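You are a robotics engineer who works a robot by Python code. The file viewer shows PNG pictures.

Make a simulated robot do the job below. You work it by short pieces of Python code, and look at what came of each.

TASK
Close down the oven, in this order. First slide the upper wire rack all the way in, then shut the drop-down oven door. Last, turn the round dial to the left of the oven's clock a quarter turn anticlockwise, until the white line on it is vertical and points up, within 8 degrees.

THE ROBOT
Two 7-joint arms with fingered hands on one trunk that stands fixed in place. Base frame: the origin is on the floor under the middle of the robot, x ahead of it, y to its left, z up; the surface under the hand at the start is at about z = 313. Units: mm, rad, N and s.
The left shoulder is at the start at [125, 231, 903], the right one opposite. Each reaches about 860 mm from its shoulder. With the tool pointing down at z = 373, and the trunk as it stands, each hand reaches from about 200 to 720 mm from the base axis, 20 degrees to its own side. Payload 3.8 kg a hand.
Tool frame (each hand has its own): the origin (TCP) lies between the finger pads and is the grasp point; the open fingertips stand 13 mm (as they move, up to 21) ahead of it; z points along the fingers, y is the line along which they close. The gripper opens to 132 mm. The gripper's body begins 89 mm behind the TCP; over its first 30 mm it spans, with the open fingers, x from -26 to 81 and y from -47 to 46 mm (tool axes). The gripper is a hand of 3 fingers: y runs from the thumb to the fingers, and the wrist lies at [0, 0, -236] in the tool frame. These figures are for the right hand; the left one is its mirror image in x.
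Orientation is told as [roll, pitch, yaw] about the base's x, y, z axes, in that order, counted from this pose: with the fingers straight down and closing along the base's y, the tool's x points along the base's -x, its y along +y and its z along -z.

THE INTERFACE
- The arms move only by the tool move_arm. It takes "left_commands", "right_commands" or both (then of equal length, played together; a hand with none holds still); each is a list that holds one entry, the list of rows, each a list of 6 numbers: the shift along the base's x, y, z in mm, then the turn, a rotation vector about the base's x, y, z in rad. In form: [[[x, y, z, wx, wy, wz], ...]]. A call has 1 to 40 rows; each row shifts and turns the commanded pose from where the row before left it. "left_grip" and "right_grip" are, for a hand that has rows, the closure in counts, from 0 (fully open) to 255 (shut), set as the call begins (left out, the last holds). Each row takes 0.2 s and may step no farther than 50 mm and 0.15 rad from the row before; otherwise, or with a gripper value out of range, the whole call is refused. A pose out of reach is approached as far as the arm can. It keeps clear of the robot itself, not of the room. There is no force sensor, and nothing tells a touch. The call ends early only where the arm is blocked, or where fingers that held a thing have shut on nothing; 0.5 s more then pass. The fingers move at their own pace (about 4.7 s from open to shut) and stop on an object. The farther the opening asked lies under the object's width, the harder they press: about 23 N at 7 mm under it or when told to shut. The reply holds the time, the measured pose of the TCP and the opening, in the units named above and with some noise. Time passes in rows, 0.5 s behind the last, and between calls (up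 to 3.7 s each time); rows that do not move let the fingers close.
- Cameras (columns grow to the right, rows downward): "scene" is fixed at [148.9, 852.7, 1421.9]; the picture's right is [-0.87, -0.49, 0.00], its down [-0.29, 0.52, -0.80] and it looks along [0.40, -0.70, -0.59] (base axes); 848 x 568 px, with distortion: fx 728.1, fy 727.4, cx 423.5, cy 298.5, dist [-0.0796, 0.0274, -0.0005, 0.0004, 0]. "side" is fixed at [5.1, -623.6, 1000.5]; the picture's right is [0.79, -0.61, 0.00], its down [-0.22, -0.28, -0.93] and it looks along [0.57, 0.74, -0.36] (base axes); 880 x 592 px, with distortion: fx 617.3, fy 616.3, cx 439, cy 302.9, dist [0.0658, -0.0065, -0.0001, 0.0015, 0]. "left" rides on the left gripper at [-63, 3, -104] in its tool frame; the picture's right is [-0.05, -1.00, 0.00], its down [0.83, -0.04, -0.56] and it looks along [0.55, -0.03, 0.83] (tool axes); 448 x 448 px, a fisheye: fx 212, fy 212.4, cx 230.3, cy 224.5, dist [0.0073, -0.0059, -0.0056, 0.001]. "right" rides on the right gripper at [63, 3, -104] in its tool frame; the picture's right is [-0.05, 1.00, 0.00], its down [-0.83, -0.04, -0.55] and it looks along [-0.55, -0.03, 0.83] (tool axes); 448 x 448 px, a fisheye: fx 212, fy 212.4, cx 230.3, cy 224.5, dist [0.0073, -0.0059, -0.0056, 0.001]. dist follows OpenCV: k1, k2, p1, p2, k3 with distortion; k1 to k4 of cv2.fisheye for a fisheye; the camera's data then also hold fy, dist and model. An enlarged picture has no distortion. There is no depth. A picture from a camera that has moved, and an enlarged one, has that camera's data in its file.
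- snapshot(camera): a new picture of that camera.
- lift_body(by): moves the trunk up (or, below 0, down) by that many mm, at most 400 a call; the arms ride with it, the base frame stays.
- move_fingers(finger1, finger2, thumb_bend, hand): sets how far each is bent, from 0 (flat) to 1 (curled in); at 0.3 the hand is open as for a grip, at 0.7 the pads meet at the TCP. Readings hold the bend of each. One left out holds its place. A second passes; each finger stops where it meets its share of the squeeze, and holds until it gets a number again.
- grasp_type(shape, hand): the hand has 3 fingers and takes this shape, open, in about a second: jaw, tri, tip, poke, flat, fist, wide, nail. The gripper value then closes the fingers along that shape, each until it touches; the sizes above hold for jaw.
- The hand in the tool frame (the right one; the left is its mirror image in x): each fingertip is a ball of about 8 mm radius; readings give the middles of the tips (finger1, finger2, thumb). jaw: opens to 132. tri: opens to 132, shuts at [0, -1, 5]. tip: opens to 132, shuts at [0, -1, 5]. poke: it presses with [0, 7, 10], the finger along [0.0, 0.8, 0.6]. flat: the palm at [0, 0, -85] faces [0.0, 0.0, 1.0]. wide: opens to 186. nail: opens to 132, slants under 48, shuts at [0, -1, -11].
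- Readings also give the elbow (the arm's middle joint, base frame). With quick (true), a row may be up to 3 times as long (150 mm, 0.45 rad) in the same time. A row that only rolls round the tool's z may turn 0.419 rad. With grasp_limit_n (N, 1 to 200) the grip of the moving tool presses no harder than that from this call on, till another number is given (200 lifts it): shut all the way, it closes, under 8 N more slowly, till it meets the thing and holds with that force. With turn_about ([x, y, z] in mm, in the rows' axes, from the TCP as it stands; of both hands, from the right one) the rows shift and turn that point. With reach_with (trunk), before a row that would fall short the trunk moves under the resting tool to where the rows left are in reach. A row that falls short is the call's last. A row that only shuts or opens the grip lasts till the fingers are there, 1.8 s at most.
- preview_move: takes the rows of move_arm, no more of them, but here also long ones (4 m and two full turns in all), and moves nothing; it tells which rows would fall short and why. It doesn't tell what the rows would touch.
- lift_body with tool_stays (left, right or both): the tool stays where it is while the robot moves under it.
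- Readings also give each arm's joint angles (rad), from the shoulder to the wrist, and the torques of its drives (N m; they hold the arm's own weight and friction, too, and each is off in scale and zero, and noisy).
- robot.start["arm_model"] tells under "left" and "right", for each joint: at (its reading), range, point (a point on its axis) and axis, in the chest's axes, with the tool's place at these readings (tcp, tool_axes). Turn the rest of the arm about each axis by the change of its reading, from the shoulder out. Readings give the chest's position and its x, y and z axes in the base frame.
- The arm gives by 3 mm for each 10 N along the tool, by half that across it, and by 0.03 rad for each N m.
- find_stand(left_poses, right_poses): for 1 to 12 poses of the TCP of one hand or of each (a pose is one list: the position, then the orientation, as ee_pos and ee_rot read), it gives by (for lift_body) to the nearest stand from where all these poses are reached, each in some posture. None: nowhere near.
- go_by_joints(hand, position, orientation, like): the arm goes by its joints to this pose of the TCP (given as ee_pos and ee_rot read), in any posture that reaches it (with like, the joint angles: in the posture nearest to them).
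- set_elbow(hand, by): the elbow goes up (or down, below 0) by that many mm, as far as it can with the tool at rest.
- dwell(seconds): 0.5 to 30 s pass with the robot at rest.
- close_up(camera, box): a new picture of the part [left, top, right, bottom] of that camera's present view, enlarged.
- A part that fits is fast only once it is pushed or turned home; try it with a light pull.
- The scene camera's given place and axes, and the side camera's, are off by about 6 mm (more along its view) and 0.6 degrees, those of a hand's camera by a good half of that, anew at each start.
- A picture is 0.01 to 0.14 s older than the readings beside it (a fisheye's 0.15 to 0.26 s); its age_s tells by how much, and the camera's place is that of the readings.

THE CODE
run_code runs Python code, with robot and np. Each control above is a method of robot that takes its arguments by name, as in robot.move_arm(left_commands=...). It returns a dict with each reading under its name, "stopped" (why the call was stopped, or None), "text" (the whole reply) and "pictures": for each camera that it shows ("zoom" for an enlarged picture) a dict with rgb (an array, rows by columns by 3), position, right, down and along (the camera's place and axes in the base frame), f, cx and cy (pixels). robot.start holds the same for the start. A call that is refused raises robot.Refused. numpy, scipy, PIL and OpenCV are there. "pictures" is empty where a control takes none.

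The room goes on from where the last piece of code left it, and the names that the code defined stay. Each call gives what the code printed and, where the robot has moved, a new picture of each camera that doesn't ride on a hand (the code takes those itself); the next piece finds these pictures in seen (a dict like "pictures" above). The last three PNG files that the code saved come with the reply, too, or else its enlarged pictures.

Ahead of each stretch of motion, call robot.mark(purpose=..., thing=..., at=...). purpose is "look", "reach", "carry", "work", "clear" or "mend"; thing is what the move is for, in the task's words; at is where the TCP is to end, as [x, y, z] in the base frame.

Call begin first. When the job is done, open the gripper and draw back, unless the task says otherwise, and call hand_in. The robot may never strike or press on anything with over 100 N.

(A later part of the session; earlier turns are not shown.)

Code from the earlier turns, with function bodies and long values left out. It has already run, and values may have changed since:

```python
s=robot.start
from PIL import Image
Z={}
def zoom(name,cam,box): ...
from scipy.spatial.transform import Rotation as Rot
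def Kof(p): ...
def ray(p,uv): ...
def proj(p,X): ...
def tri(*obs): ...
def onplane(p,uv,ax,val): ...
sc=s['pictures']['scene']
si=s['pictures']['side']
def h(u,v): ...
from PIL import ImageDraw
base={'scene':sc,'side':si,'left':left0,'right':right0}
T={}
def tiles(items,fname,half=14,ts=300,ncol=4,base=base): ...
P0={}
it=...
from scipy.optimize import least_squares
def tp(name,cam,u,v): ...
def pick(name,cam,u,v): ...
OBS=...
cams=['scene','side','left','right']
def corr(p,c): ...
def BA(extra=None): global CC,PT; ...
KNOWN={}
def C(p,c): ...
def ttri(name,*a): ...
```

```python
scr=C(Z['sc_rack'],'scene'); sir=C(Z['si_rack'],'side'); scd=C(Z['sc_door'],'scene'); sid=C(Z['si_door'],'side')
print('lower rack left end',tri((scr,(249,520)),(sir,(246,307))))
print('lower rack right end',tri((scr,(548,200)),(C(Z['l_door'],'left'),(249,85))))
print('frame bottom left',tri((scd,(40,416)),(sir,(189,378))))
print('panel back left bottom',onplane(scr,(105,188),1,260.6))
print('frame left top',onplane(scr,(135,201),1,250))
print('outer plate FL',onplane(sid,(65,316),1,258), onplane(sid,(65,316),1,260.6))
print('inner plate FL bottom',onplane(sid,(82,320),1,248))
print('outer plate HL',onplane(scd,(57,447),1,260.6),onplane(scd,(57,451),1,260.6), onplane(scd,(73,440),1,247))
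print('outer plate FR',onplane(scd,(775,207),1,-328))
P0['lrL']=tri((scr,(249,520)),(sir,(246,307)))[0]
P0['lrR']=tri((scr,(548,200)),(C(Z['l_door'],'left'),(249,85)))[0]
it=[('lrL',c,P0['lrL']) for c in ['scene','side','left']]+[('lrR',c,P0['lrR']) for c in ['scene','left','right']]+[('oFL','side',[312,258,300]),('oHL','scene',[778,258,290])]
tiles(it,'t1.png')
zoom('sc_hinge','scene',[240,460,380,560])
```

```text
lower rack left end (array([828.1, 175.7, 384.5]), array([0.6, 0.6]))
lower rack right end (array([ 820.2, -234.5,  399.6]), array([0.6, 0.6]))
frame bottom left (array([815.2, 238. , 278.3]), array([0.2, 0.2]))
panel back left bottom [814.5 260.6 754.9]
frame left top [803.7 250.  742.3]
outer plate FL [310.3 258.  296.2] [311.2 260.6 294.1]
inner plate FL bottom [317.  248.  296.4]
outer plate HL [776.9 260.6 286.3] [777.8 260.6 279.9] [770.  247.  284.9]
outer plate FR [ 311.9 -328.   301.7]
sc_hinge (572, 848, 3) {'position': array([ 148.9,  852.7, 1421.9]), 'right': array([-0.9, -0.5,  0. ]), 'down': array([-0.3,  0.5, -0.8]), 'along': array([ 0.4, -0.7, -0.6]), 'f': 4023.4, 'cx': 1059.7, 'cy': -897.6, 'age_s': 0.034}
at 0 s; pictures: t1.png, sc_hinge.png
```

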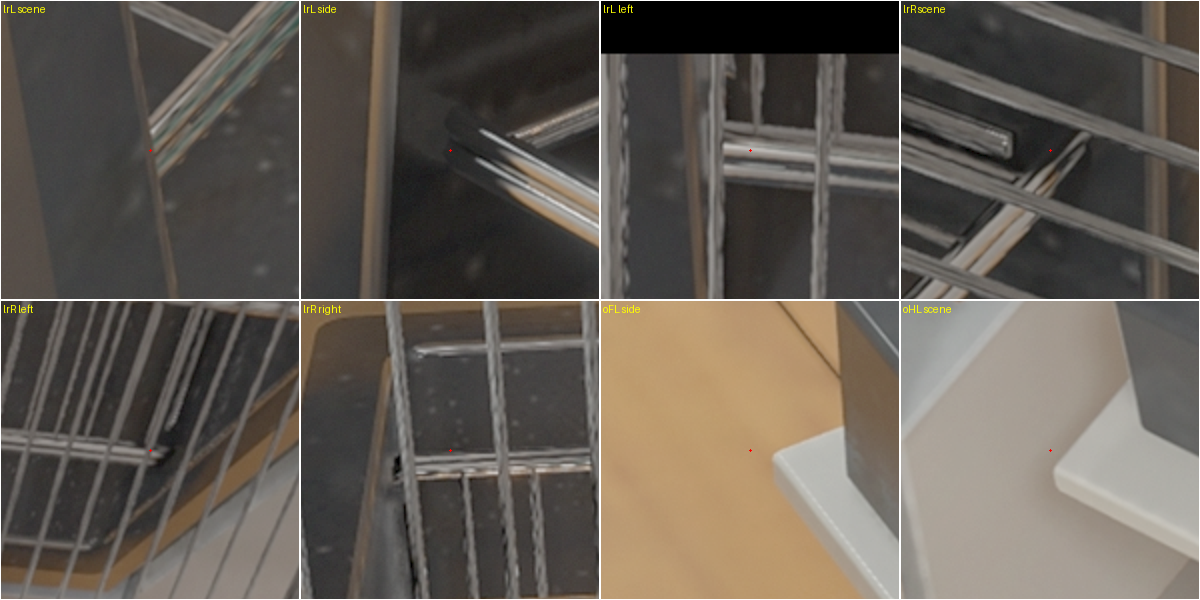

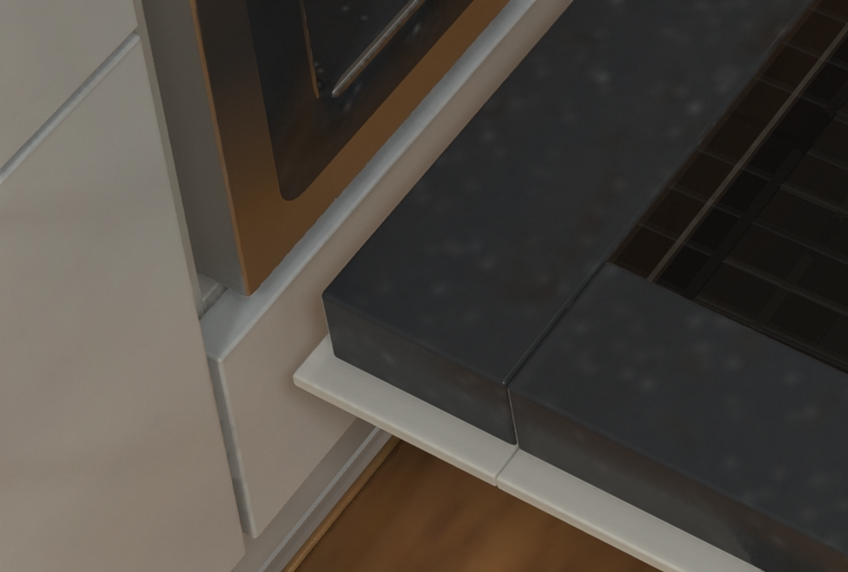

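```python
R0=np.diag([-1.,1,-1])
def Rof(rpy): return Rot.from_euler('xyz',rpy).as_matrix()@R0
def rpy(R): return Rot.from_matrix(R@R0.T).as_euler('xyz')
def ori(yaw,down,roll=0):
    # fingers point at azimuth yaw (deg), 'down' deg under horizontal; roll about tool z; roll 0: left camera on top
    return Rot.from_euler('z',yaw,degrees=True).as_matrix()@Rot.from_euler('y',-(90-down),degrees=True).as_matrix()@R0@Rot.from_euler('z',roll,degrees=True).as_matrix()
def pose6(p,R): return [float(v) for v in list(p)+list(rpy(R))]
def yline(*obs):
    A=[];b=[]
    for p,uv in obs:
        o,d=ray(p,uv); n=np.array([d[2],-d[0]]); n/=np.linalg.norm(n); A.append(n); b.append(n@o[[0,2]])
    x=np.linalg.lstsq(np.array(A),np.array(b),rcond=None)[0]; return x,np.array(A)@x-b
def ctp(n,c,u,v):
    p,uv=tp(n,c,u,v); return C(p,c),uv
print('lower bar',yline(ctp('lrL','scene',200,106),ctp('lrL','side',560,196),ctp('lrL','left',780,160),ctp('lrR','left',60,445),ctp('lrR','right',520,463)))
print('upper bar',yline(ctp('rkL','scene',1180,385),ctp('rkL','side',270,805),ctp('rkL','left',560,800),ctp('rkL','right',650,740),ctp('rkR','side',930,708),ctp('rkR','right',570,1026)))
tests={'rack':[pose6([812,-34,545],ori(-15,15)),pose6([640,-34,545],ori(-15,15))],
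'door10':[pose6([430,215,258],ori(-70,10))],'door20':[pose6([430,215,255],ori(-65,20))],'door0':[pose6([430,215,262],ori(-70,0))],
'doorend':[pose6([762,215,640],ori(-30,0))],
'dial':[pose6([760,135,801],ori(0,0.01,r)) for r in (45,0,-45)]}
for k,v in tests.items():
    print(k,robot.find_stand(left_poses=v)['text'])
print(robot.find_stand(left_poses=tests['rack']+tests['door10']+tests['doorend']+tests['dial'])['text'])
```

```text
lower bar (array([830.7, 381.5]), array([-0.5,  0.2, -1. , -0.6,  1.9]))
upper bar (array([683.2, 544.1]), array([-0.8, -0.4, -0.9,  0. ,  0.7,  1.4]))
code9:19: UserWarning: Gimbal lock detected. Setting third angle to zero since it is not possible to uniquely determine all angles.
  'door10':[pose6([430,215,258],ori(-70,10))],'door20':[pose6([430,215,255],ori(-65,20))],'door0':[pose6([430,215,262],ori(-70,0))],
code9:20: UserWarning: Gimbal lock detected. Setting third angle to zero since it is not possible to uniquely determine all angles.
  'doorend':[pose6([762,215,640],ori(-30,0))],
rack by: -100.0
door10 by: -100.0
door20 by: -100.0
door0 by: None
doorend by: -100.0
dial by: 0.0
by: -100.0
at 0 s; pictures: scene, side
```

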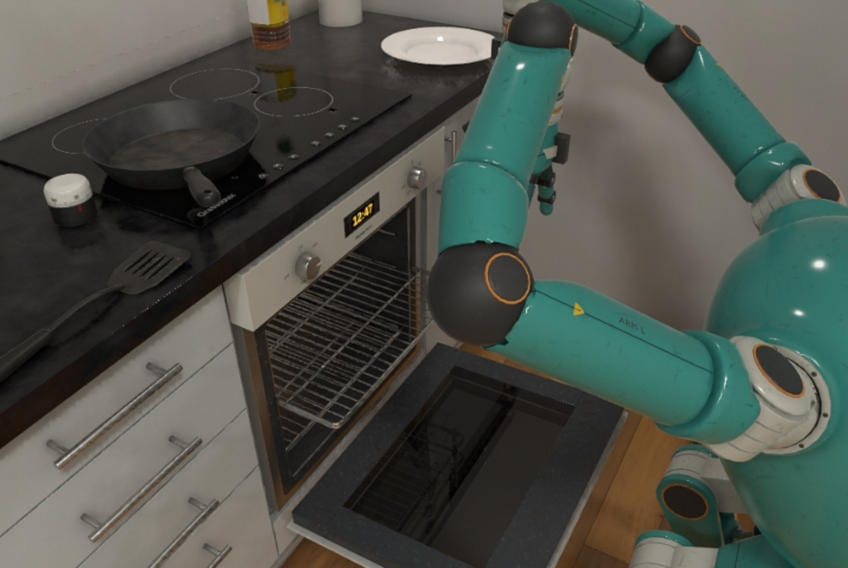

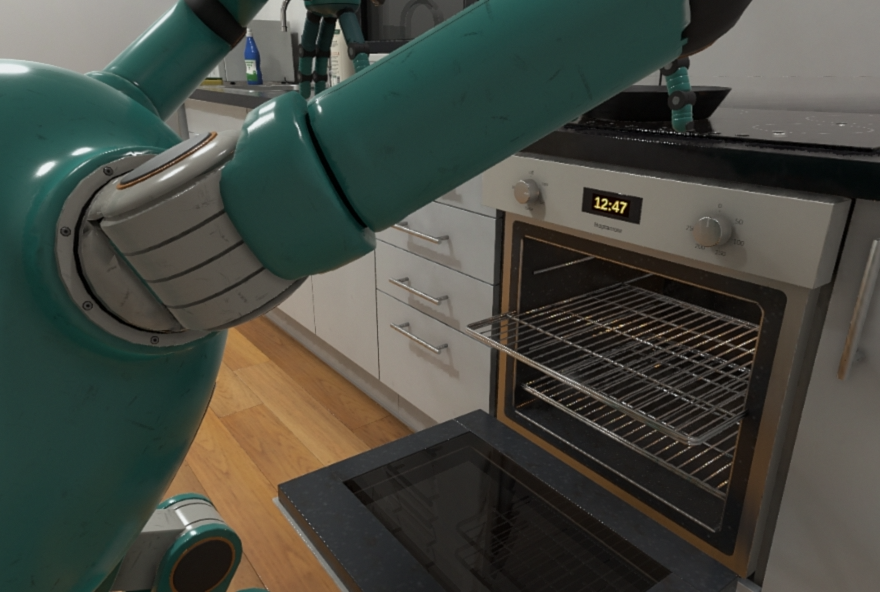

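```python
print('right knee inner cap',tri((sc,(685,499)),(left0,h(560,402))))
print('left knee',tri((si,(205,565)),(left0,h(498,398))))
print('left knee front',tri((si,(240,550)),(left0,h(495,372))))
print('foot front',onplane(left0,h(468,346),2,10))
from scipy.spatial.transform import Slerp
def rows_from(P,Rs):
    out=[]
    for i in range(1,len(P)):
        out.append([float(v) for v in list(np.array(P[i])-P[i-1])+list(Rot.from_matrix(Rs[i]@Rs[i-1].T).as_rotvec())])
    return out
def bez(ctrl,t):
    c=np.array(ctrl,float)
    while len(c)>1: c=c[:-1]*(1-t)+c[1:]*t
    return c[0]
def ease(t,a=0.5): return (1-a)*t+a*(0.5-0.5*np.cos(np.pi*t))
def curve(ctrl,Ra,Rb,n,a=0.5,rend=1.0):
    sl=Slerp([0,1],Rot.from_matrix([Ra,Rb])); ts=[ease(i/n,a) for i in range(n+1)]
    return [bez(ctrl,t) for t in ts],[sl(min(1,max(0,t/rend))).as_matrix() for t in ts]
p0=np.array(s['left_ee_pos']);Rr=ori(-15,15)
P,Rs=curve([p0,[520,90,800],[540,-20,570],[635,-30,545]],R0,Rr,22)
rw=rows_from(P,Rs)+[[30,0,0,0,0,0]]*6
print(robot.preview_move(left_commands=[rw])['text'])
```

```text
right knee inner cap (array([146.1, -52.7, 410.6]), array([2.8, 2.8]))
left knee (array([148.4,  59. , 403.3]), array([2.6, 2.6]))
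left knee front (array([194.7,  67.3, 394.4]), array([3.4, 3.4]))
foot front [ 99.3 104.4  10. ]
left hand would fall short: row 20, 21, 23, 25 (row 20: joint 3, 5 at its end (1 is at the shoulder); short by 11.0 mm and 0.052 rad; another posture of the arm reaches the last pose; with reach_with the robot looks for a place from which the rows are in reach)
left fingertips at the last pose, as now bent (base frame): [[842.0, 39.0, 556.0], [836.0, 40.0, 533.0], [799.0, -104.0, 545.0]]
at 0 s; pictures: scene, side
```

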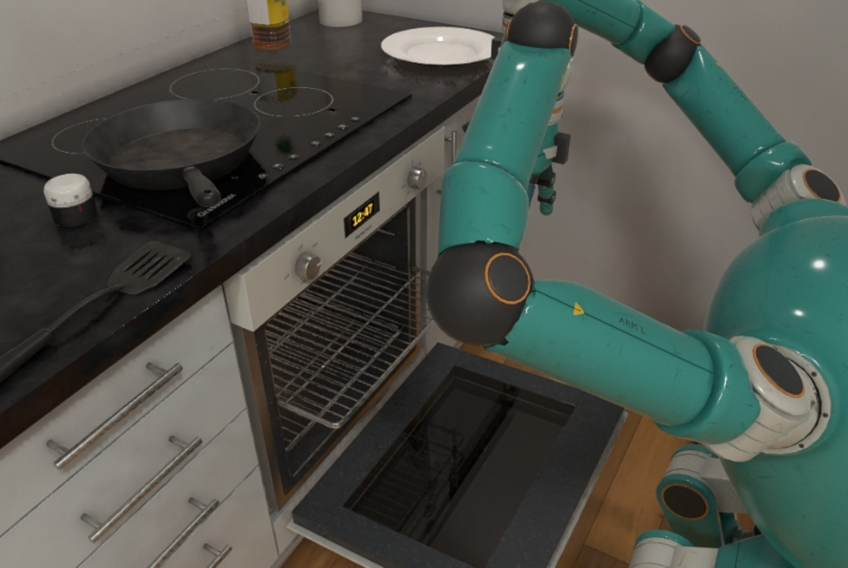

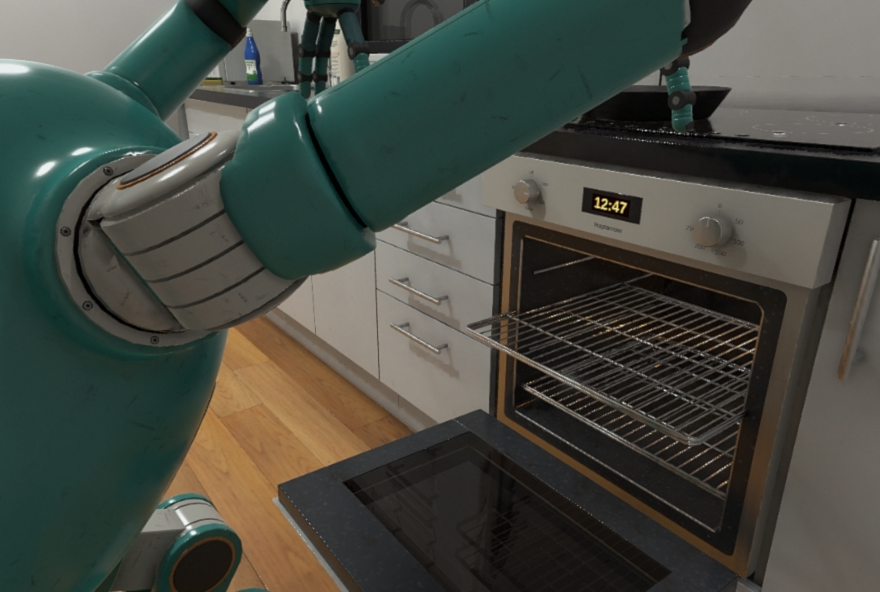

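```python
robot.mark(purpose='reach',thing='upper wire rack',at=[640,-34,545])
r=robot.lift_body(by=-115)
print(r['text'])
last=r
```

```text
clock: 2.0
left_ee_pos: [415.6, 141.0, 851.1]
left_ee_rot: [-0.002, -0.004, 0.0]
left_grip_width: 132.1
left_shape: jaw
left_bend: [0.3, 0.3, 0.3]
left_fingertips: [[-11.4, 73.6, 5.5], [12.8, 74.1, 5.0], [0.2, -75.3, 4.1]]
left_joint angles: [2.932, 1.229, -1.143, 1.885, -0.813, 2.011, -0.049]
left_joint torques: [10.52, -0.51, 4.6, -2.92, -0.25, -0.21, -0.02]
left_elbow: [380.9, 400.0, 943.4]
right_ee_pos: [573.1, -189.0, 837.8]
right_ee_rot: [-0.004, 0.002, -0.001]
right_grip_width: 131.9
right_shape: jaw
right_bend: [0.3, 0.3, 0.3]
right_fingertips: [[11.9, 74.6, 5.9], [-12.3, 74.3, 5.1], [0.2, -75.0, 4.1]]
right_joint angles: [2.909, 1.183, -1.431, 1.412, -1.114, 2.014, 2.51]
right_joint torques: [12.2, -0.45, 4.77, -2.12, 0.01, -0.11, 0.04]
right_elbow: [396.3, -385.3, 936.3]
trunk travel left (down, up): [-70.0, 411.0]
chest position: [116.1, 0.1, 766.9]
chest axes: [[0.6933, 0.0, -0.7207], [0.0, 1.0, 0.0], [0.7207, 0.0, 0.6933]]
at 2 s; pictures: scene, side
```

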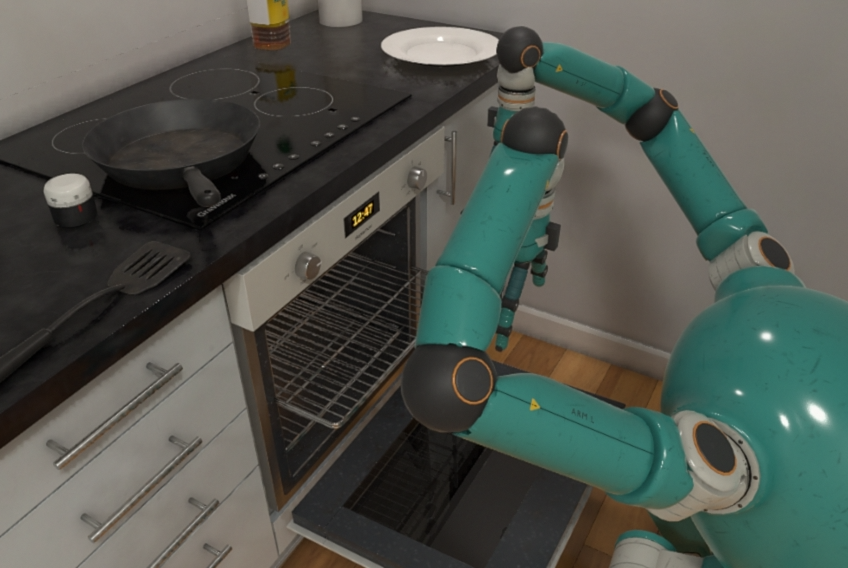

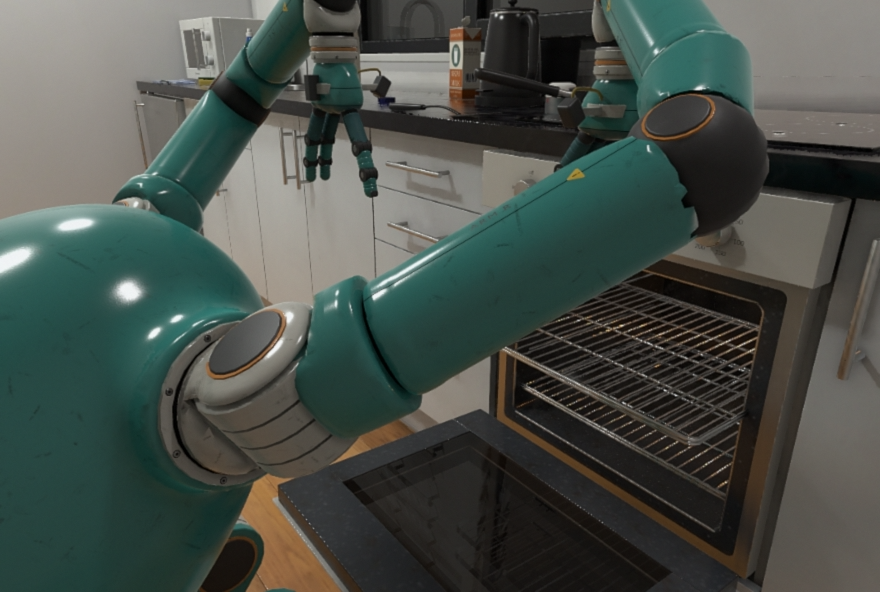

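```python
import warnings; warnings.filterwarnings('ignore')
AM=s['arm_model']['left']; LIM=np.array(AM['range'])
def fk(q,st=None):
    st=st or last
    Rc=np.array(st['chest axes']).T; pc=np.array(st['chest position'])
    R=np.eye(3);t=np.zeros(3);pts=[];axs=[]
    for i in range(7):
        a=np.array(AM['axis'][i]);p=np.array(AM['point'][i])
        pts.append(pc+Rc@(R@p+t));axs.append(Rc@R@a)
        Ri=Rot.from_rotvec(a/np.linalg.norm(a)*(q[i]-AM['at'][i])).as_matrix()
        t=R@(p-Ri@p)+t;R=R@Ri
    return pc+Rc@(R@np.array(AM['tcp'])+t),Rc@R@np.array(AM['tool_axes']).T,np.array(pts),np.array(axs)
q0=np.array(last['left_joint angles']); print(fk(q0)[:3])
def ik(p,R,q,w=0.0,it=25):
    q=np.array(q,float); mid=LIM.mean(1); hr=(LIM[:,1]-LIM[:,0])/2
    for k in range(it):
        x,Rx,pts,axs=fk(q)
        e=np.r_[(p-x)/300,Rot.from_matrix(R@Rx.T).as_rotvec()]
        J=np.vstack([np.cross(axs,x-pts).T/300,axs.T])
        Ji=J.T@np.linalg.inv(J@J.T+1e-4*np.eye(6))
        dq=Ji@e
        if k<3: dq+=(np.eye(7)-Ji@J)@(-w*((q-mid)/hr)**3)
        q=np.clip(q+np.clip(dq,-.2,.2),LIM[:,0],LIM[:,1])
    return q,np.linalg.norm(e)
def sim(P,Rs,q,w=0.0,every=1):
    for i,(p,R) in enumerate(zip(P,Rs)):
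        q,e=ik(np.array(p),R,q,w)
        if i%every==0 or i==len(P)-1: print(i,np.array(p),np.round(q,2).tolist(),'elb',fk(q)[2][3],round(e,3))
    return q
p0=np.array(last['left_ee_pos'])
for Rr in [ori(-15,15),ori(-10,20)]:
    P,Rs=curve([p0,[510,110,740],[550,-20,560],[635,-30,545]],R0,Rr,20)
    rw=rows_from(P,Rs)+[[30,0,0,0,0,0]]*6
    print(robot.preview_move(left_commands=[rw])['text'])
    q=sim(P+[P[-1]+[30*k,0,0] for k in range(1,7)],Rs+[Rr]*6,q0,every=2)
```

```text
(array([415.8, 140.2, 852.6]), array([[-1.,  0.,  0.],
       [ 0.,  1., -0.],
       [-0., -0., -1.]]), array([[ 130. ,  174. ,  752.5],
       [ 160.6,  231.1,  776.1],
       [ 224.6,  288.3,  820.8],
       [ 381.1,  399.7,  942.9],
       [ 406. ,  323.4, 1002.3],
       [ 414.4,  140.8, 1089. ],
       [ 414.7,  140.7, 1034. ]]))
left hand would fall short: row 22, 24 (row 22: joint 3, 5 at its end (1 is at the shoulder); short by 11.0 mm and 0.017 rad; another posture of the arm reaches the last pose; with reach_with the robot looks for a place from which the rows are in reach)
left fingertips at the last pose, as now bent (base frame): [[843.0, 38.0, 556.0], [837.0, 40.0, 533.0], [800.0, -105.0, 545.0]]
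0 [415.6 141.  851.1] [2.94, 1.23, -1.15, 1.89, -0.81, 2.01, -0.05] elb [380.3 400.5 943.1] 0.001
2 [432.6 134.1 829.6] [2.9, 1.24, -1.16, 1.96, -0.91, 1.94, -0.08] elb [383.4 404.3 935. ] 0.0
4 [454.2 121.5 798.1] [2.84, 1.25, -1.17, 2.06, -1.06, 1.84, -0.08] elb [388.9 407.  923.8] 0.0
6 [478.4 102.  757.3] [2.78, 1.24, -1.2, 2.19, -1.26, 1.71, -0.04] elb [399.  404.8 909.9] 0.0
8 [503.6  76.4 710.3] [2.7, 1.19, -1.27, 2.31, -1.54, 1.6, 0.06] elb [416.5 392.6 892.2] 0.0
10 [528.8  47.6 662. ] [2.6, 1.09, -1.39, 2.39, -1.9, 1.55, 0.19] elb [440.4 368.5 866.7] 0.0
12 [553.6  19.9 618.4] [2.5, 0.98, -1.53, 2.39, -2.28, 1.56, 0.31] elb [462.6 338.9 831.9] 0.0
14 [577.5  -2.9 584.3] [2.4, 0.87, -1.65, 2.34, -2.61, 1.58, 0.37] elb [475.8 314.1 796. ] 0.0
16 [600.  -18.4 561.7] [2.35, 0.8, -1.77, 2.25, -2.86, 1.58, 0.42] elb [481.2 296.5 772.9] 0.006
18 [619.6 -26.8 549.7] [2.65, 0.6, -2.21, 2.16, -2.86, 1.5, 0.84] elb [477.5 219.8 847. ] 0.049
20 [635. -30. 545.] [2.81, 0.36, -2.48, 2.08, -2.86, 1.46, 1.16] elb [456.  145.4 878.6] 0.018
22 [695. -30. 545.] [2.83, 0.34, -2.57, 1.9, -2.86, 1.25, 1.22] elb [452.2 139.  883.5] 0.035
24 [755. -30. 545.] [2.78, 0.37, -2.57, 1.7, -2.86, 1.08, 1.17] elb [461.4 152.5 868.7] 0.083
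26 [815. -30. 545.] [2.7, 0.38, -2.57, 1.45, -2.86, 0.89, 1.14] elb [469.5 158.4 845.2] 0.115
every row is in reach
left fingertips at the last pose, as now bent (base frame): [[837.0, 40.0, 555.0], [829.0, 42.0, 533.0], [807.0, -106.0, 544.0]]
0 [415.6 141.  851.1] [2.94, 1.23, -1.15, 1.89, -0.81, 2.01, -0.05] elb [380.3 400.5 943.1] 0.001
2 [432.6 134.1 829.6] [2.9, 1.24, -1.16, 1.95, -0.91, 1.94, -0.07] elb [383.9 403.3 935.3] 0.0
4 [454.2 121.5 798.1] [2.85, 1.24, -1.17, 2.05, -1.05, 1.85, -0.07] elb [390.2 404.5 924.7] 0.0
6 [478.4 102.  757.3] [2.78, 1.22, -1.21, 2.16, -1.25, 1.73, -0.03] elb [401.4 400.2 911.5] 0.0
8 [503.6  76.4 710.3] [2.71, 1.17, -1.29, 2.27, -1.51, 1.63, 0.07] elb [419.5 385.6 894.9] 0.0
10 [528.8  47.6 662. ] [2.62, 1.07, -1.4, 2.34, -1.84, 1.57, 0.21] elb [443.  359.4 871.7] 0.0
12 [553.6  19.9 618.4] [2.53, 0.94, -1.53, 2.34, -2.18, 1.58, 0.32] elb [464.4 327.6 840.9] 0.0
14 [577.5  -2.9 584.3] [2.45, 0.84, -1.65, 2.29, -2.48, 1.6, 0.39] elb [477.6 300.  809.1] 0.0
16 [600.  -18.4 561.7] [2.39, 0.77, -1.74, 2.21, -2.71, 1.61, 0.43] elb [483.4 281.5 784. ] 0.0
18 [619.6 -26.8 549.7] [2.37, 0.72, -1.82, 2.14, -2.86, 1.6, 0.48] elb [485.5 269.5 771.8] 0.003
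20 [635. -30. 545.] [2.54, 0.62, -2.07, 2.08, -2.86, 1.54, 0.7] elb [484.2 231.4 813.4] 0.014
22 [695. -30. 545.] [2.58, 0.63, -2.13, 1.9, -2.86, 1.33, 0.7] elb [482.5 232.  824.6] 0.004
24 [755. -30. 545.] [2.56, 0.62, -2.14, 1.68, -2.86, 1.14, 0.66] elb [483.3 230.4 819.4] 0.0
26 [815. -30. 545.] [2.53, 0.58, -2.14, 1.43, -2.84, 0.94, 0.6] elb [485.1 220.3 805.5] 0.0
at 2 s; pictures: scene, side
```

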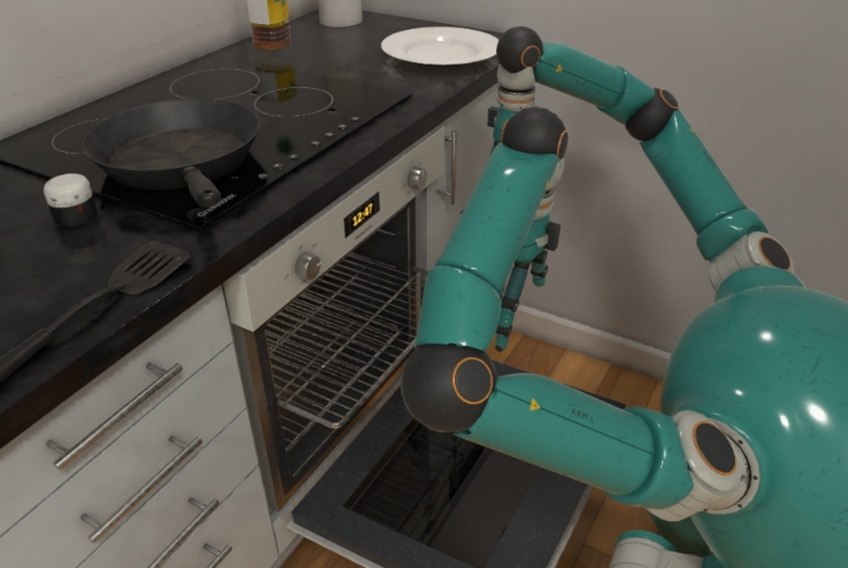

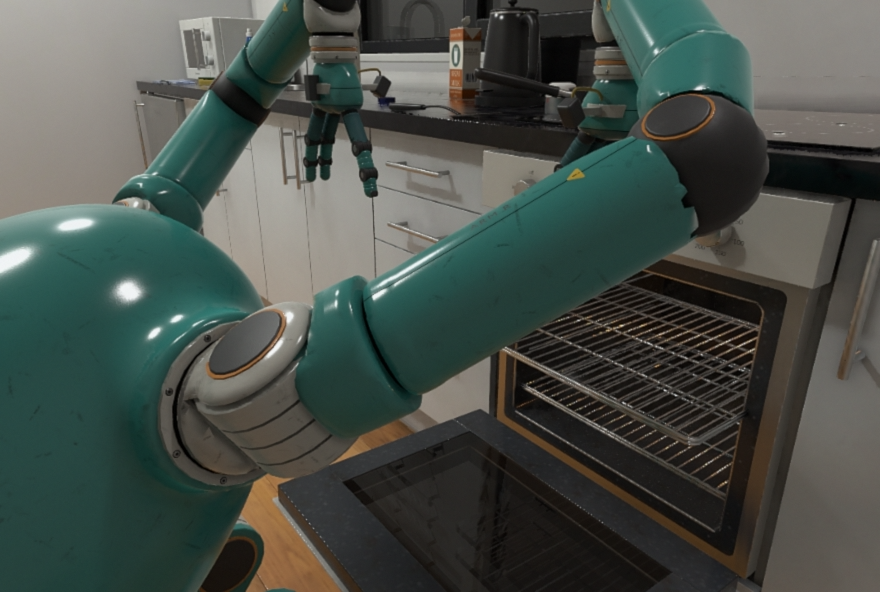

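```python
rng=np.random.default_rng(0)
def family(p,R,n=60):
    sol=[]
    for k in range(n):
        q,e=ik(np.array(p,float),R,rng.uniform(LIM[:,0],LIM[:,1]),it=50)
        if e<2e-3: sol.append(q)
    out=[]
    for q in sorted(sol,key=lambda q:(q[5]>0,fk(q)[2][3][2])):
        if not any(np.abs(q-o).max()<.35 for o in out) and q[2]<0.9: out.append(q)
    for q in out: print('   ',np.round(q,2).tolist(),fk(q)[2][3])
for n,p,R in [('rack0',[650,-34,545],ori(-10,25)),('rack1',[820,-34,545],ori(-10,25)),('door0',[430,215,258],ori(-70,10)),('door45',[520,215,520],ori(-50,5)),('door90',[762,215,640],ori(-30,0)),('dial',[760,135,801],ori(0,0))]:
    print(n); family(p,R,40)
```

```text
rack0
    [1.25, 0.14, -0.5, 2.0, -0.4, -1.4, 2.15] [301.6 197.1 463.2]
    [1.07, -0.4, -0.16, 1.99, -0.57, -1.11, 1.58] [198.2  65.  478.5]
    [1.82, 0.69, -1.2, 2.03, 0.02, -1.58, 3.0] [447.4 301.  618.8]
    [1.07, -0.4, -0.16, 1.99, 2.57, 1.11, -1.56] [198.2  65.  478.5]
    [1.36, 0.3, -0.64, 2.01, 2.83, 1.48, -0.79] [341.6 236.  484.4]
rack1
    [1.57, 0.05, -0.15, 1.36, -0.29, -1.01, 1.98] [374.6 147.5 527.8]
    [1.59, -0.29, 0.31, 1.37, -0.47, -0.87, 1.56] [334.1  62.3 543. ]
    [1.75, 0.45, -0.74, 1.37, -0.0, -1.08, 2.53] [437.2 240.8 586. ]
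    [2.07, 0.65, -1.32, 1.39, 0.23, -1.04, 3.0] [475.9 268.3 683.3]
    [2.46, 0.62, -1.97, 1.38, 0.41, -0.9, -2.78] [486.7 233.9 790.8]
    [2.73, 0.4, -2.5, 1.37, 0.52, -0.72, -2.31] [466.7 159.3 856.7]
    [1.56, -0.07, 0.01, 1.36, 2.78, 0.97, -1.31] [358.6 117.  527.3]
    [2.36, 0.65, -1.8, 1.39, -2.77, 0.94, 0.22] [487.2 249.5 763.1]
    [2.74, 0.39, -2.51, 1.37, -2.63, 0.71, 0.85] [465.8 157.1 857.8]
door0
    [0.76, 0.07, 0.89, 1.3, 1.32, -1.84, -0.4] [143.  257.3 422.7]
    [0.52, 0.74, -0.18, 1.29, 2.4, -1.1, -0.61] [121.3 440.1 491.3]
    [0.62, 0.97, -0.57, 1.3, 2.86, -0.97, -0.88] [162.7 479.3 527.5]
    [0.88, 1.15, -1.12, 1.31, -2.86, -0.97, -1.23] [227.6 496.2 564.6]
    [1.64, 0.97, -2.57, 1.3, -1.84, -1.45, -1.73] [377.6 417.7 596.5]
    [0.54, 0.82, -0.29, 1.29, -0.6, 1.04, 2.45] [132.6 455.  503. ]
    [0.86, 1.14, -1.09, 1.31, 0.25, 0.96, 1.93] [223.8 496.1 562.8]
    [1.31, 1.17, -1.88, 1.31, 0.83, 1.14, 1.58] [307.8 476.7 592. ]
    [1.61, 1.0, -2.49, 1.3, 1.24, 1.41, 1.42] [370.6 426.7 597.4]
door45
    [0.78, 0.0, 0.83, 2.17, 1.44, -1.56, 0.51] [146.6 233.5 422.4]
    [0.54, 0.32, 0.53, 2.16, 1.62, -1.12, 0.53] [ 91.2 341.5 442.5]
    [0.31, 0.94, 0.18, 2.15, 2.19, -0.45, 0.21] [ 88.7 499.5 557.1]
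    [0.28, 1.1, 0.1, 2.15, 2.58, -0.33, -0.12] [105.1 526.  595. ]
    [0.27, 1.32, -0.03, 2.15, -2.86, -0.3, -0.89] [136.5 550.4 648.1]
    [0.29, 1.43, -0.12, 2.15, -2.47, -0.35, -1.24] [156.9 557.5 676.2]
    [0.38, 1.6, -0.31, 2.15, -2.12, -0.49, -1.54] [190.7 560.1 715.9]
    [-0.52, 2.33, 0.2, 2.09, -1.58, -1.18, -1.78] [332.9 482.1 824.6]
    [0.79, -0.01, 0.84, 2.18, -1.71, 1.58, -2.64] [149.8 229.1 422.6]
    [0.49, 0.41, 0.48, 2.16, -1.47, 1.02, -2.62] [ 83.8 367.4 453.6]
    [0.32, 0.89, 0.2, 2.15, -1.02, 0.49, -2.88] [ 85.3 491.2 547.1]
    [0.28, 1.1, 0.1, 2.15, -0.55, 0.33, 3.0] [105.7 526.8 596.3]
    [0.27, 1.21, 0.04, 2.15, -0.16, 0.29, 2.65] [119.9 540.3 622.1]
    [0.35, 1.57, -0.27, 2.15, 0.98, 0.47, 1.64] [185.  560.3 709.7]
    [0.68, 1.74, -0.71, 2.17, 1.21, 0.65, 1.46] [225.1 554.5 749.3]
    [1.05, 1.79, -1.13, 2.18, 1.26, 0.72, 1.42] [242.6 549.5 763.9]
    [2.31, 1.71, -2.57, 2.16, 1.34, 0.94, 1.34] [295.5 526.7 799.2]
    [-0.52, 2.34, 0.19, 2.09, 1.56, 1.19, 1.36] [334.6 480.5 825.3]
door90
    [1.24, 0.29, 0.51, 1.81, 0.96, -0.99, 0.88] [317.9 272.2 471.2]
    [1.22, 1.29, -0.45, 1.81, -0.14, -0.17, 2.94] [309.5 500.9 639.9]
    [1.26, 1.34, -0.55, 1.82, -0.43, -0.19, -3.0] [313.  505.1 656.5]
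    [1.46, 1.46, -0.86, 1.83, -0.87, -0.29, -2.43] [324.2 510.3 701.4]
    [2.15, 1.54, -1.77, 1.84, -1.08, -0.56, -2.0] [352.1 495.8 784.8]
    [-0.34, 2.57, 0.44, 1.69, -1.0, -0.91, -1.6] [378.7 414.1 866. ]
    [1.29, 0.21, 0.59, 1.82, -2.21, 1.07, -2.33] [324.6 246.3 473.3]
    [1.15, 1.18, -0.3, 1.81, -2.67, 0.19, -0.91] [303.8 488.8 608. ]
    [1.28, 1.35, -0.57, 1.82, 2.65, 0.19, 0.21] [313.9 505.9 660.4]
    [1.43, 1.44, -0.81, 1.82, 2.3, 0.28, 0.66] [322.7 510.2 695.9]
    [1.89, 1.54, -1.42, 1.84, 2.09, 0.47, 1.03] [341.7 504.3 757.1]
    [-0.34, 2.57, 0.44, 1.69, 2.14, 0.91, 1.55] [378.7 414.1 866. ]
dial
    [1.68, -0.23, 0.39, 2.02, -0.34, -1.08, 1.28] [359.8  71.7 558.9]
    [1.78, 0.93, -0.59, 2.02, -0.03, -1.36, 2.61] [433.2 381.4 657.6]
    [2.55, 1.24, -1.65, 2.05, 0.15, -1.32, -2.95] [420.6 411.6 849.2]
    [2.83, 1.19, -2.01, 2.04, 0.19, -1.28, -2.74] [410.9 392.3 903.8]
at 2 s; pictures: none, as the robot has not moved
```

```python
H=np.array([777,0,283.])
def doorpt(th,Rad,n,y):
    t=np.radians(th); return H+Rad*np.array([-np.cos(t),0,np.sin(t)])+n*np.array([-np.sin(t),0,-np.cos(t)])+[0,y,0]
def dense(P,Rs,step=20,ang=.08):
    P2=[np.array(P[0],float)];R2=[Rs[0]];idx=[0]
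    for i in range(1,len(P)):
        n=int(max(1,np.ceil(np.linalg.norm(np.array(P[i])-P[i-1])/step),np.ceil(Rot.from_matrix(Rs[i]@Rs[i-1].T).magnitude()/ang)))
        a,b=curve([P[i-1],P[i]],Rs[i-1],Rs[i],n,a=0);P2+=a[1:];R2+=b[1:];idx.append(len(P2)-1)
    return P2,R2,idx
def chain(Rr,verbose=True):
    P,Rs=curve([p0,[510,110,740],[560,-20,565],[645,-30,546]],R0,Rr,7,a=0)
    P+=[np.array([815,-30,546.])];Rs+=[Rr]
    Rd=ori(-70,10)
    a,b=curve([P[-1],[560,-30,546],[440,380,600],[405,315,262]],Rr,Rd,8,a=0);P+=a[1:];Rs+=b[1:]
    for th in [0,15,30,45,60,75,90]:
        P.append(doorpt(th,350,20,215));Rs.append(ori(-70+th*45/90,10-th/9))
    P+=[np.array([680,200,700.]),np.array([700,135,801.]),np.array([757,135,801.])]+[np.array([757,135,801.])]*2
    Rs+=[ori(-20,0,-10),ori(0,0,-30),ori(0,0,-30),ori(0,0,-75),ori(0,0,-120)]
    print(len(P)-1,robot.preview_move(left_commands=[rows_from(P,Rs)])['text'])
    if verbose:
        P2,R2,idx=dense(P,Rs);q=q0
        for i,(p,R) in enumerate(zip(P2,R2)):
            q,e=ik(p,R,q,0.02)
            if i in idx: print(idx.index(i),p,np.round(q,2).tolist(),fk(q)[2][3],round(e,3))
chain(ori(0,22))
chain(ori(-8,22),False)
```

```text
28 left hand would fall short: row 10, 11, 12, 13, 14, 15, 16, 17, 18, 19, 20, 21, 22, 23, 24, 25, 26, 27, 28 (row 10: joint 3, 5 at its end (1 is at the shoulder); short by 54.0 mm and 0.087 rad; another posture of the arm reaches the last pose; with reach_with the robot looks for a place from which the rows are in reach)
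left fingertips at the last pose, as now bent (base frame): [[763.0, 107.0, 732.0], [763.0, 86.0, 744.0], [762.0, 171.0, 867.0]]
0 [415.6 141.  851.1] [2.93, 1.23, -1.15, 1.89, -0.81, 2.01, -0.05] [380.5 400.4 942.9] 0.002
1 [453.6 122.3 800.2] [2.83, 1.22, -1.14, 2.03, -1.05, 1.89, -0.04] [395.4 399.4 922.4] 0.0
2 [487.5  95.3 745.4] [2.72, 1.17, -1.18, 2.17, -1.32, 1.77, 0.04] [415.7 386.7 901.4] 0.0
3 [518.8  63.8 690.4] [2.63, 1.07, -1.28, 2.26, -1.64, 1.7, 0.18] [440.9 359.9 876.6] 0.0
4 [548.7  31.7 639.1] [2.54, 0.93, -1.41, 2.27, -1.99, 1.69, 0.31] [464.7 323.  845.5] 0.0
5 [578.9   2.9 595.4] [2.46, 0.79, -1.56, 2.21, -2.32, 1.7, 0.4] [480.1 285.1 812. ] 0.0
6 [610.5 -19.  563.1] [2.4, 0.68, -1.7, 2.1, -2.59, 1.71, 0.47] [486.5 253.7 782.8] 0.0
7 [645. -30. 546.] [2.37, 0.6, -1.82, 1.97, -2.8, 1.7, 0.53] [487.7 233.3 762.3] 0.0
8 [815. -30. 546.] [2.35, 0.56, -1.8, 1.35, -2.78, 1.15, 0.32] [487.3 221.3 755.2] 0.0
9 [725.6 -12.5 547.7] [2.52, 0.71, -2.06, 1.83, -2.86, 1.25, 0.61] [483.4 259.6 811.4] 0.031
10 [648.3  33.  549.2] [2.87, 0.56, -2.57, 2.2, -2.86, 1.32, 1.21] [456.3 206.3 906.2] 0.206
11 [582.4  96.3 545.3] [2.74, 0.94, -2.57, 2.51, -2.86, 1.51, 0.96] [452.  334.3 874.7] 0.695
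12 [527.5 166.9 530.8] [2.97, 2.56, -2.57, 2.51, -2.86, 0.37, -0.58] [ 75.1 535.6 707.4] 0.613
13 [482.9 234.4 500.4] [2.82, 2.33, -2.57, 2.37, -2.11, -0.33, -1.7] [123.4 552.5 760.9] 0.614
14 [448.  288.5 449. ] [2.0, 1.81, -2.49, 2.03, -2.09, -1.0, -1.65] [258.6 542.3 788. ] 0.0
15 [422.2 318.8 371.2] [1.67, 1.54, -2.36, 1.64, -2.16, -1.3, -1.62] [304.1 523.8 716.9] 0.0
16 [405. 315. 262.] [1.35, 1.18, -2.19, 1.09, -2.2, -1.49, -1.53] [308.  479.6 596.7] 0.0
17 [427. 215. 263.] [1.42, 1.16, -2.07, 1.34, -2.19, -1.2, -1.63] [326.9 468.9 600.4] 0.0
18 [433.7 215.  354.3] [1.45, 1.43, -1.98, 1.77, -2.13, -1.06, -1.75] [304.3 515.  672.2] 0.0
19 [463.9 215.  440.7] [1.47, 1.65, -1.86, 2.06, -2.0, -0.94, -1.81] [277.  537.6 732.3] 0.0
20 [515.4 215.  516.3] [1.53, 1.79, -1.71, 2.22, -1.78, -0.81, -1.85] [258.8 543.9 773.3] 0.0
21 [584.7 215.  576.1] [1.63, 1.82, -1.55, 2.25, -1.45, -0.69, -1.96] [261.8 541.7 786.4] 0.0
22 [667.1 215.  615.9] [1.74, 1.72, -1.43, 2.14, -1.09, -0.6, -2.16] [292.1 531.  774.1] 0.0
23 [757. 215. 633.] [1.85, 1.53, -1.4, 1.9, -0.82, -0.57, -2.35] [342.7 503.6 750.7] 0.0
24 [680. 200. 700.] [1.95, 1.7, -1.39, 2.31, -0.4, -0.81, -2.55] [306.8 522.6 790.7] 0.0
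25 [700. 135. 801.] [2.24, 1.26, -1.23, 2.26, 0.12, -1.52, -2.64] [418.8 430.6 791.8] 0.0
26 [757. 135. 801.] [2.25, 1.22, -1.25, 2.05, 0.11, -1.35, -2.65] [427.7 419.  788.9] 0.0
27 [757. 135. 801.] [2.08, 1.16, -1.03, 2.05, 0.07, -1.37, -2.0] [431.  415.8 750.1] 0.0
28 [757. 135. 801.] [1.9, 1.06, -0.77, 2.04, 0.02, -1.37, -1.41] [433.1 402.4 699.6] 0.0
28 left hand would fall short: row 9, 10, 11, 12, 13, 14, 15, 16, 17, 18, 19, 20, 21, 22, 23, 24, 25, 26, 27, 28 (row 9: joint 3, 5 at its end (1 is at the shoulder); short by 12.0 mm and 0.035 rad; another posture of the arm reaches the last pose; with reach_with the robot looks for a place from which the rows are in reach)
left fingertips at the last pose, as now bent (base frame): [[763.0, 107.0, 732.0], [763.0, 86.0, 744.0], [762.0, 171.0, 867.0]]
at 2 s; pictures: scene, side
```

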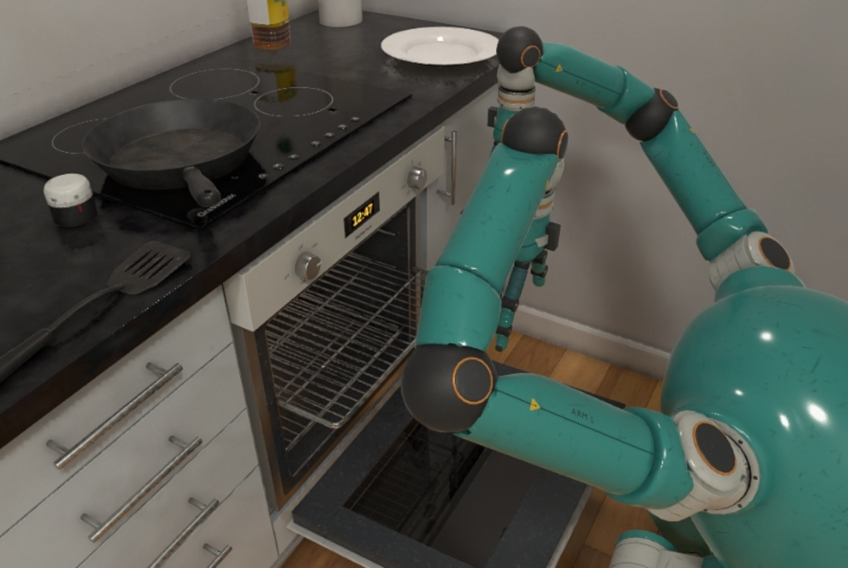

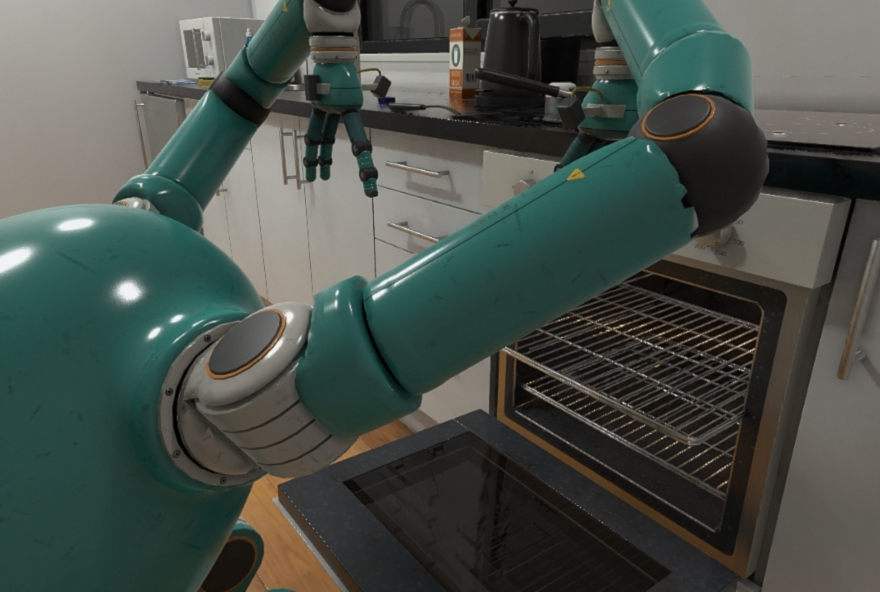

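```python
Rr=ori(0,22)
qa,_=ik(np.array([815,-30,546.]),Rr,[2.35, 0.56, -1.8, 1.35, -2.78, 1.15, 0.32])
qb,_=ik(np.array([690,-20,546.]),ori(0,26),qa)
qd,_=ik(np.array([405,315,262.]),ori(-70,10),[1.1,1.2,-1.6,1.1,-2.6,-1.3,-1.4])
qc,_=ik(np.array([430,370,470.]),ori(-55,25),qd)
for q in (qa,qb,qc,qd): print(np.round(q,2).tolist())
Qs=[bez([qa,qb,qc,qd],t) for t in np.linspace(0,1,15)]
for q in Qs:
    x,R,pts,_=fk(q); print(x,np.round(R[:,2],2).tolist(),np.round(R[:,0],2).tolist(),'wr',pts[5],'el',pts[3],round(q[5],2))
P,Rs=curve([p0,[510,110,740],[560,-20,565],[645,-30,546]],R0,Rr,7,a=0)
for q in Qs:
    x,R,_,_=fk(q);P.append(x);Rs.append(R)
for th in [0,15,30,45,60,75,90]:
    P.append(doorpt(th,350,20,215));Rs.append(ori(-70+th*45/90,10-th/9))
P+=[np.array([680,200,700.]),np.array([700,135,801.]),np.array([757,135,801.])]+[np.array([757,135,801.])]*2
Rs+=[ori(-20,0,-10),ori(0,0,-30),ori(0,0,-30),ori(0,0,-75),ori(0,0,-120)]
print(len(P)-1,robot.preview_move(left_commands=[rows_from(P,Rs)])['text'])
```

```text
[2.35, 0.56, -1.8, 1.35, -2.78, 1.15, 0.32]
[2.4, 0.66, -1.81, 1.86, -2.73, 1.5, 0.45]
[1.19, 2.09, -1.59, 2.0, -2.39, -0.89, -1.29]
[1.06, 1.24, -1.6, 1.09, -2.56, -1.33, -1.37]
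[815. -30. 546.] [0.93, 0.0, -0.37] [-0.37, -0.0, -0.93] wr [595.8 -30.  634.6] el [487.3 221.3 755.1] 1.15
[792.3 -24.6 532.2] [0.91, -0.01, -0.42] [-0.42, 0.01, -0.91] wr [577.3 -21.9 630.7] el [487.5 234.8 755.2] 1.19
[772.1  -6.6 499.5] [0.87, -0.04, -0.5] [-0.5, 0.05, -0.87] wr [567.5   4.  617.6] el [486. 261. 747.] 1.15
[749.4  19.6 454.6] [0.79, -0.1, -0.6] [-0.59, 0.11, -0.8] wr [562.1  43.3 596.9] el [479.9 296.7 732.9] 1.05
[720.2  50.8 405.2] [0.69, -0.18, -0.7] [-0.68, 0.18, -0.71] wr [556.6  93.1 570.5] el [466.5 338.4 715.9] 0.89
[683.9  84.5 359.5] [0.58, -0.28, -0.77] [-0.73, 0.25, -0.64] wr [546.9 150.6 540.5] el [444.8 382.2 699.8] 0.69
[643.1 119.5 324. ] [0.48, -0.4, -0.79] [-0.74, 0.31, -0.6] wr [530.7 213.1 509.7] el [415.6 424.  687.8] 0.46
[602.2 155.7 302. ] [0.4, -0.51, -0.76] [-0.71, 0.35, -0.61] wr [507.3 277.3 481.1] el [382.2 460.5 681.8] 0.21
[564.4 193.3 293.1] [0.37, -0.62, -0.69] [-0.65, 0.36, -0.67] wr [478.  340.4 456.8] el [348.6 489.3 681.6] -0.06
[531.1 231.5 294.2] [0.36, -0.71, -0.6] [-0.56, 0.35, -0.75] wr [445.7 399.3 437.2] el [318.9 510.  684.4] -0.33
[501.9 268.2 300.6] [0.37, -0.78, -0.51] [-0.45, 0.33, -0.83] wr [413.4 451.7 420.7] el [295.4 523.1 686.1] -0.59
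[475.3 299.9 306.5] [0.39, -0.83, -0.41] [-0.33, 0.29, -0.9] wr [383.8 495.1 403.7] el [278.7 529.8 681.6] -0.83
[450.5 322.4 305.6] [0.39, -0.86, -0.32] [-0.21, 0.26, -0.94] wr [358.7 526.7 381.4] el [267.9 530.5 666.4] -1.04
[427.  330.1 292. ] [0.37, -0.9, -0.24] [-0.11, 0.21, -0.97] wr [338.9 542.  349. ] el [261.1 523.5 637.1] -1.21
[405. 315. 262.] [0.34, -0.93, -0.17] [-0.06, 0.16, -0.98] wr [325.4 533.8 303.1] el [256.9 503.7 592.7] -1.33
34 every row is in reach
left fingertips at the last pose, as now bent (base frame): [[763.0, 107.0, 732.0], [763.0, 86.0, 744.0], [762.0, 171.0, 867.0]]
at 2 s; pictures: scene, side
```

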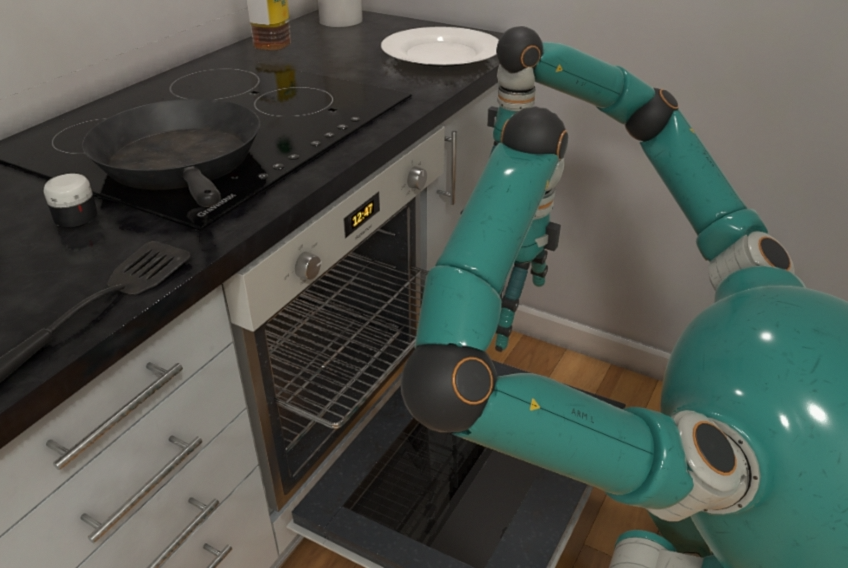

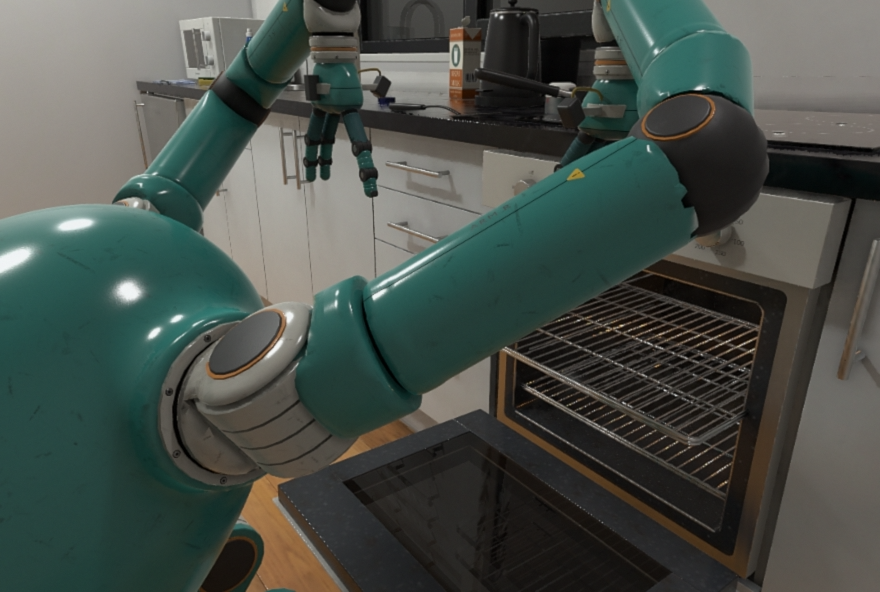

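```python
cmdP=np.array(last['left_ee_pos']);cmdR=Rof(last['left_ee_rot'])
def show(r):
    print('stopped',r['stopped'],'t',r['clock'])
    R=Rof(r['left_ee_rot'])
    print('pos',r['left_ee_pos'],'err',np.array(r['left_ee_pos'])-cmdP,'roterr deg',np.degrees(Rot.from_matrix(R@cmdR.T).as_rotvec()),'w',r['left_grip_width'],r['left_bend'])
    print('tips',(np.array(r['left_fingertips'])@R.T+r['left_ee_pos']).round(1).tolist(),r['left_fingertips'])
    print('q',r['left_joint angles'],'tau',r['left_joint torques'],'elb',r['left_elbow'])
    print('chest',r['chest position'],'right',r['right_ee_pos'])
LOG=[]
def go(P,Rs,**kw):
    global cmdP,cmdR,last
    rw=rows_from(P,Rs)
    r=robot.move_arm(left_commands=[rw],**kw)
    cmdP=np.array(P[-1],float);cmdR=Rs[-1];last=r;LOG.append(r)
    show(r)
    if r['stopped']: print(r['text'])
    return r
P,Rs=curve([cmdP,[510,110,740],[560,-30,555],[645,-34,545.5]],cmdR,Rr,23)
pv=robot.preview_move(left_commands=[rows_from(P,Rs)+[[17.5,0,0,0,0,0]]*10])['text'];print(pv)
if pv.startswith('every'):
    robot.mark(purpose='reach',thing='upper wire rack',at=[645,-34,545.5])
    r=go(P,Rs,left_grip=255)
    L1=robot.snapshot(camera='left')['pictures']['left']
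    Image.fromarray(L1['rgb']).resize((896,896),Image.LANCZOS).save('l.png')
    zoom('z1','side',[500,290,680,410])
```

```text
every row is in reach
left fingertips at the last pose, as now bent (base frame): [[830.0, 39.0, 555.0], [821.0, 39.0, 533.0], [825.0, -110.0, 544.0]]
stopped None t 7.0
pos [644.4, -35.4, 545.3] err [-0.6 -1.4 -0.2] roterr deg [0.1 0.2 0.2] w 0.0 [0.7, 0.7, 0.7]
tips [[654.7, -29.4, 553.7], [646.1, -28.9, 532.5], [649.5, -45.5, 542.9]] [[-11.7, 6.0, 6.4], [11.2, 6.5, 6.4], [0.3, -10.1, 5.6]]
q [2.498, 0.548, -1.95, 1.953, -2.697, 1.642, 0.658] tau [16.1, 4.31, 5.96, -0.72, -0.72, 0.44, -0.01] elb [485.0, 208.5, 796.6]
chest [117.0, -0.2, 764.8] right [574.6, -189.3, 835.7]
z1 (587, 880, 3) {'position': array([   5.1, -623.6, 1000.5]), 'right': array([ 0.8, -0.6,  0. ]), 'down': array([-0.2, -0.3, -0.9]), 'along': array([ 0.6,  0.7, -0.4]), 'f': 3021.1, 'cx': -291.8, 'cy': 62.9, 'age_s': 0.043}
at 7 s; pictures: scene, side, l.png, z1.png
```

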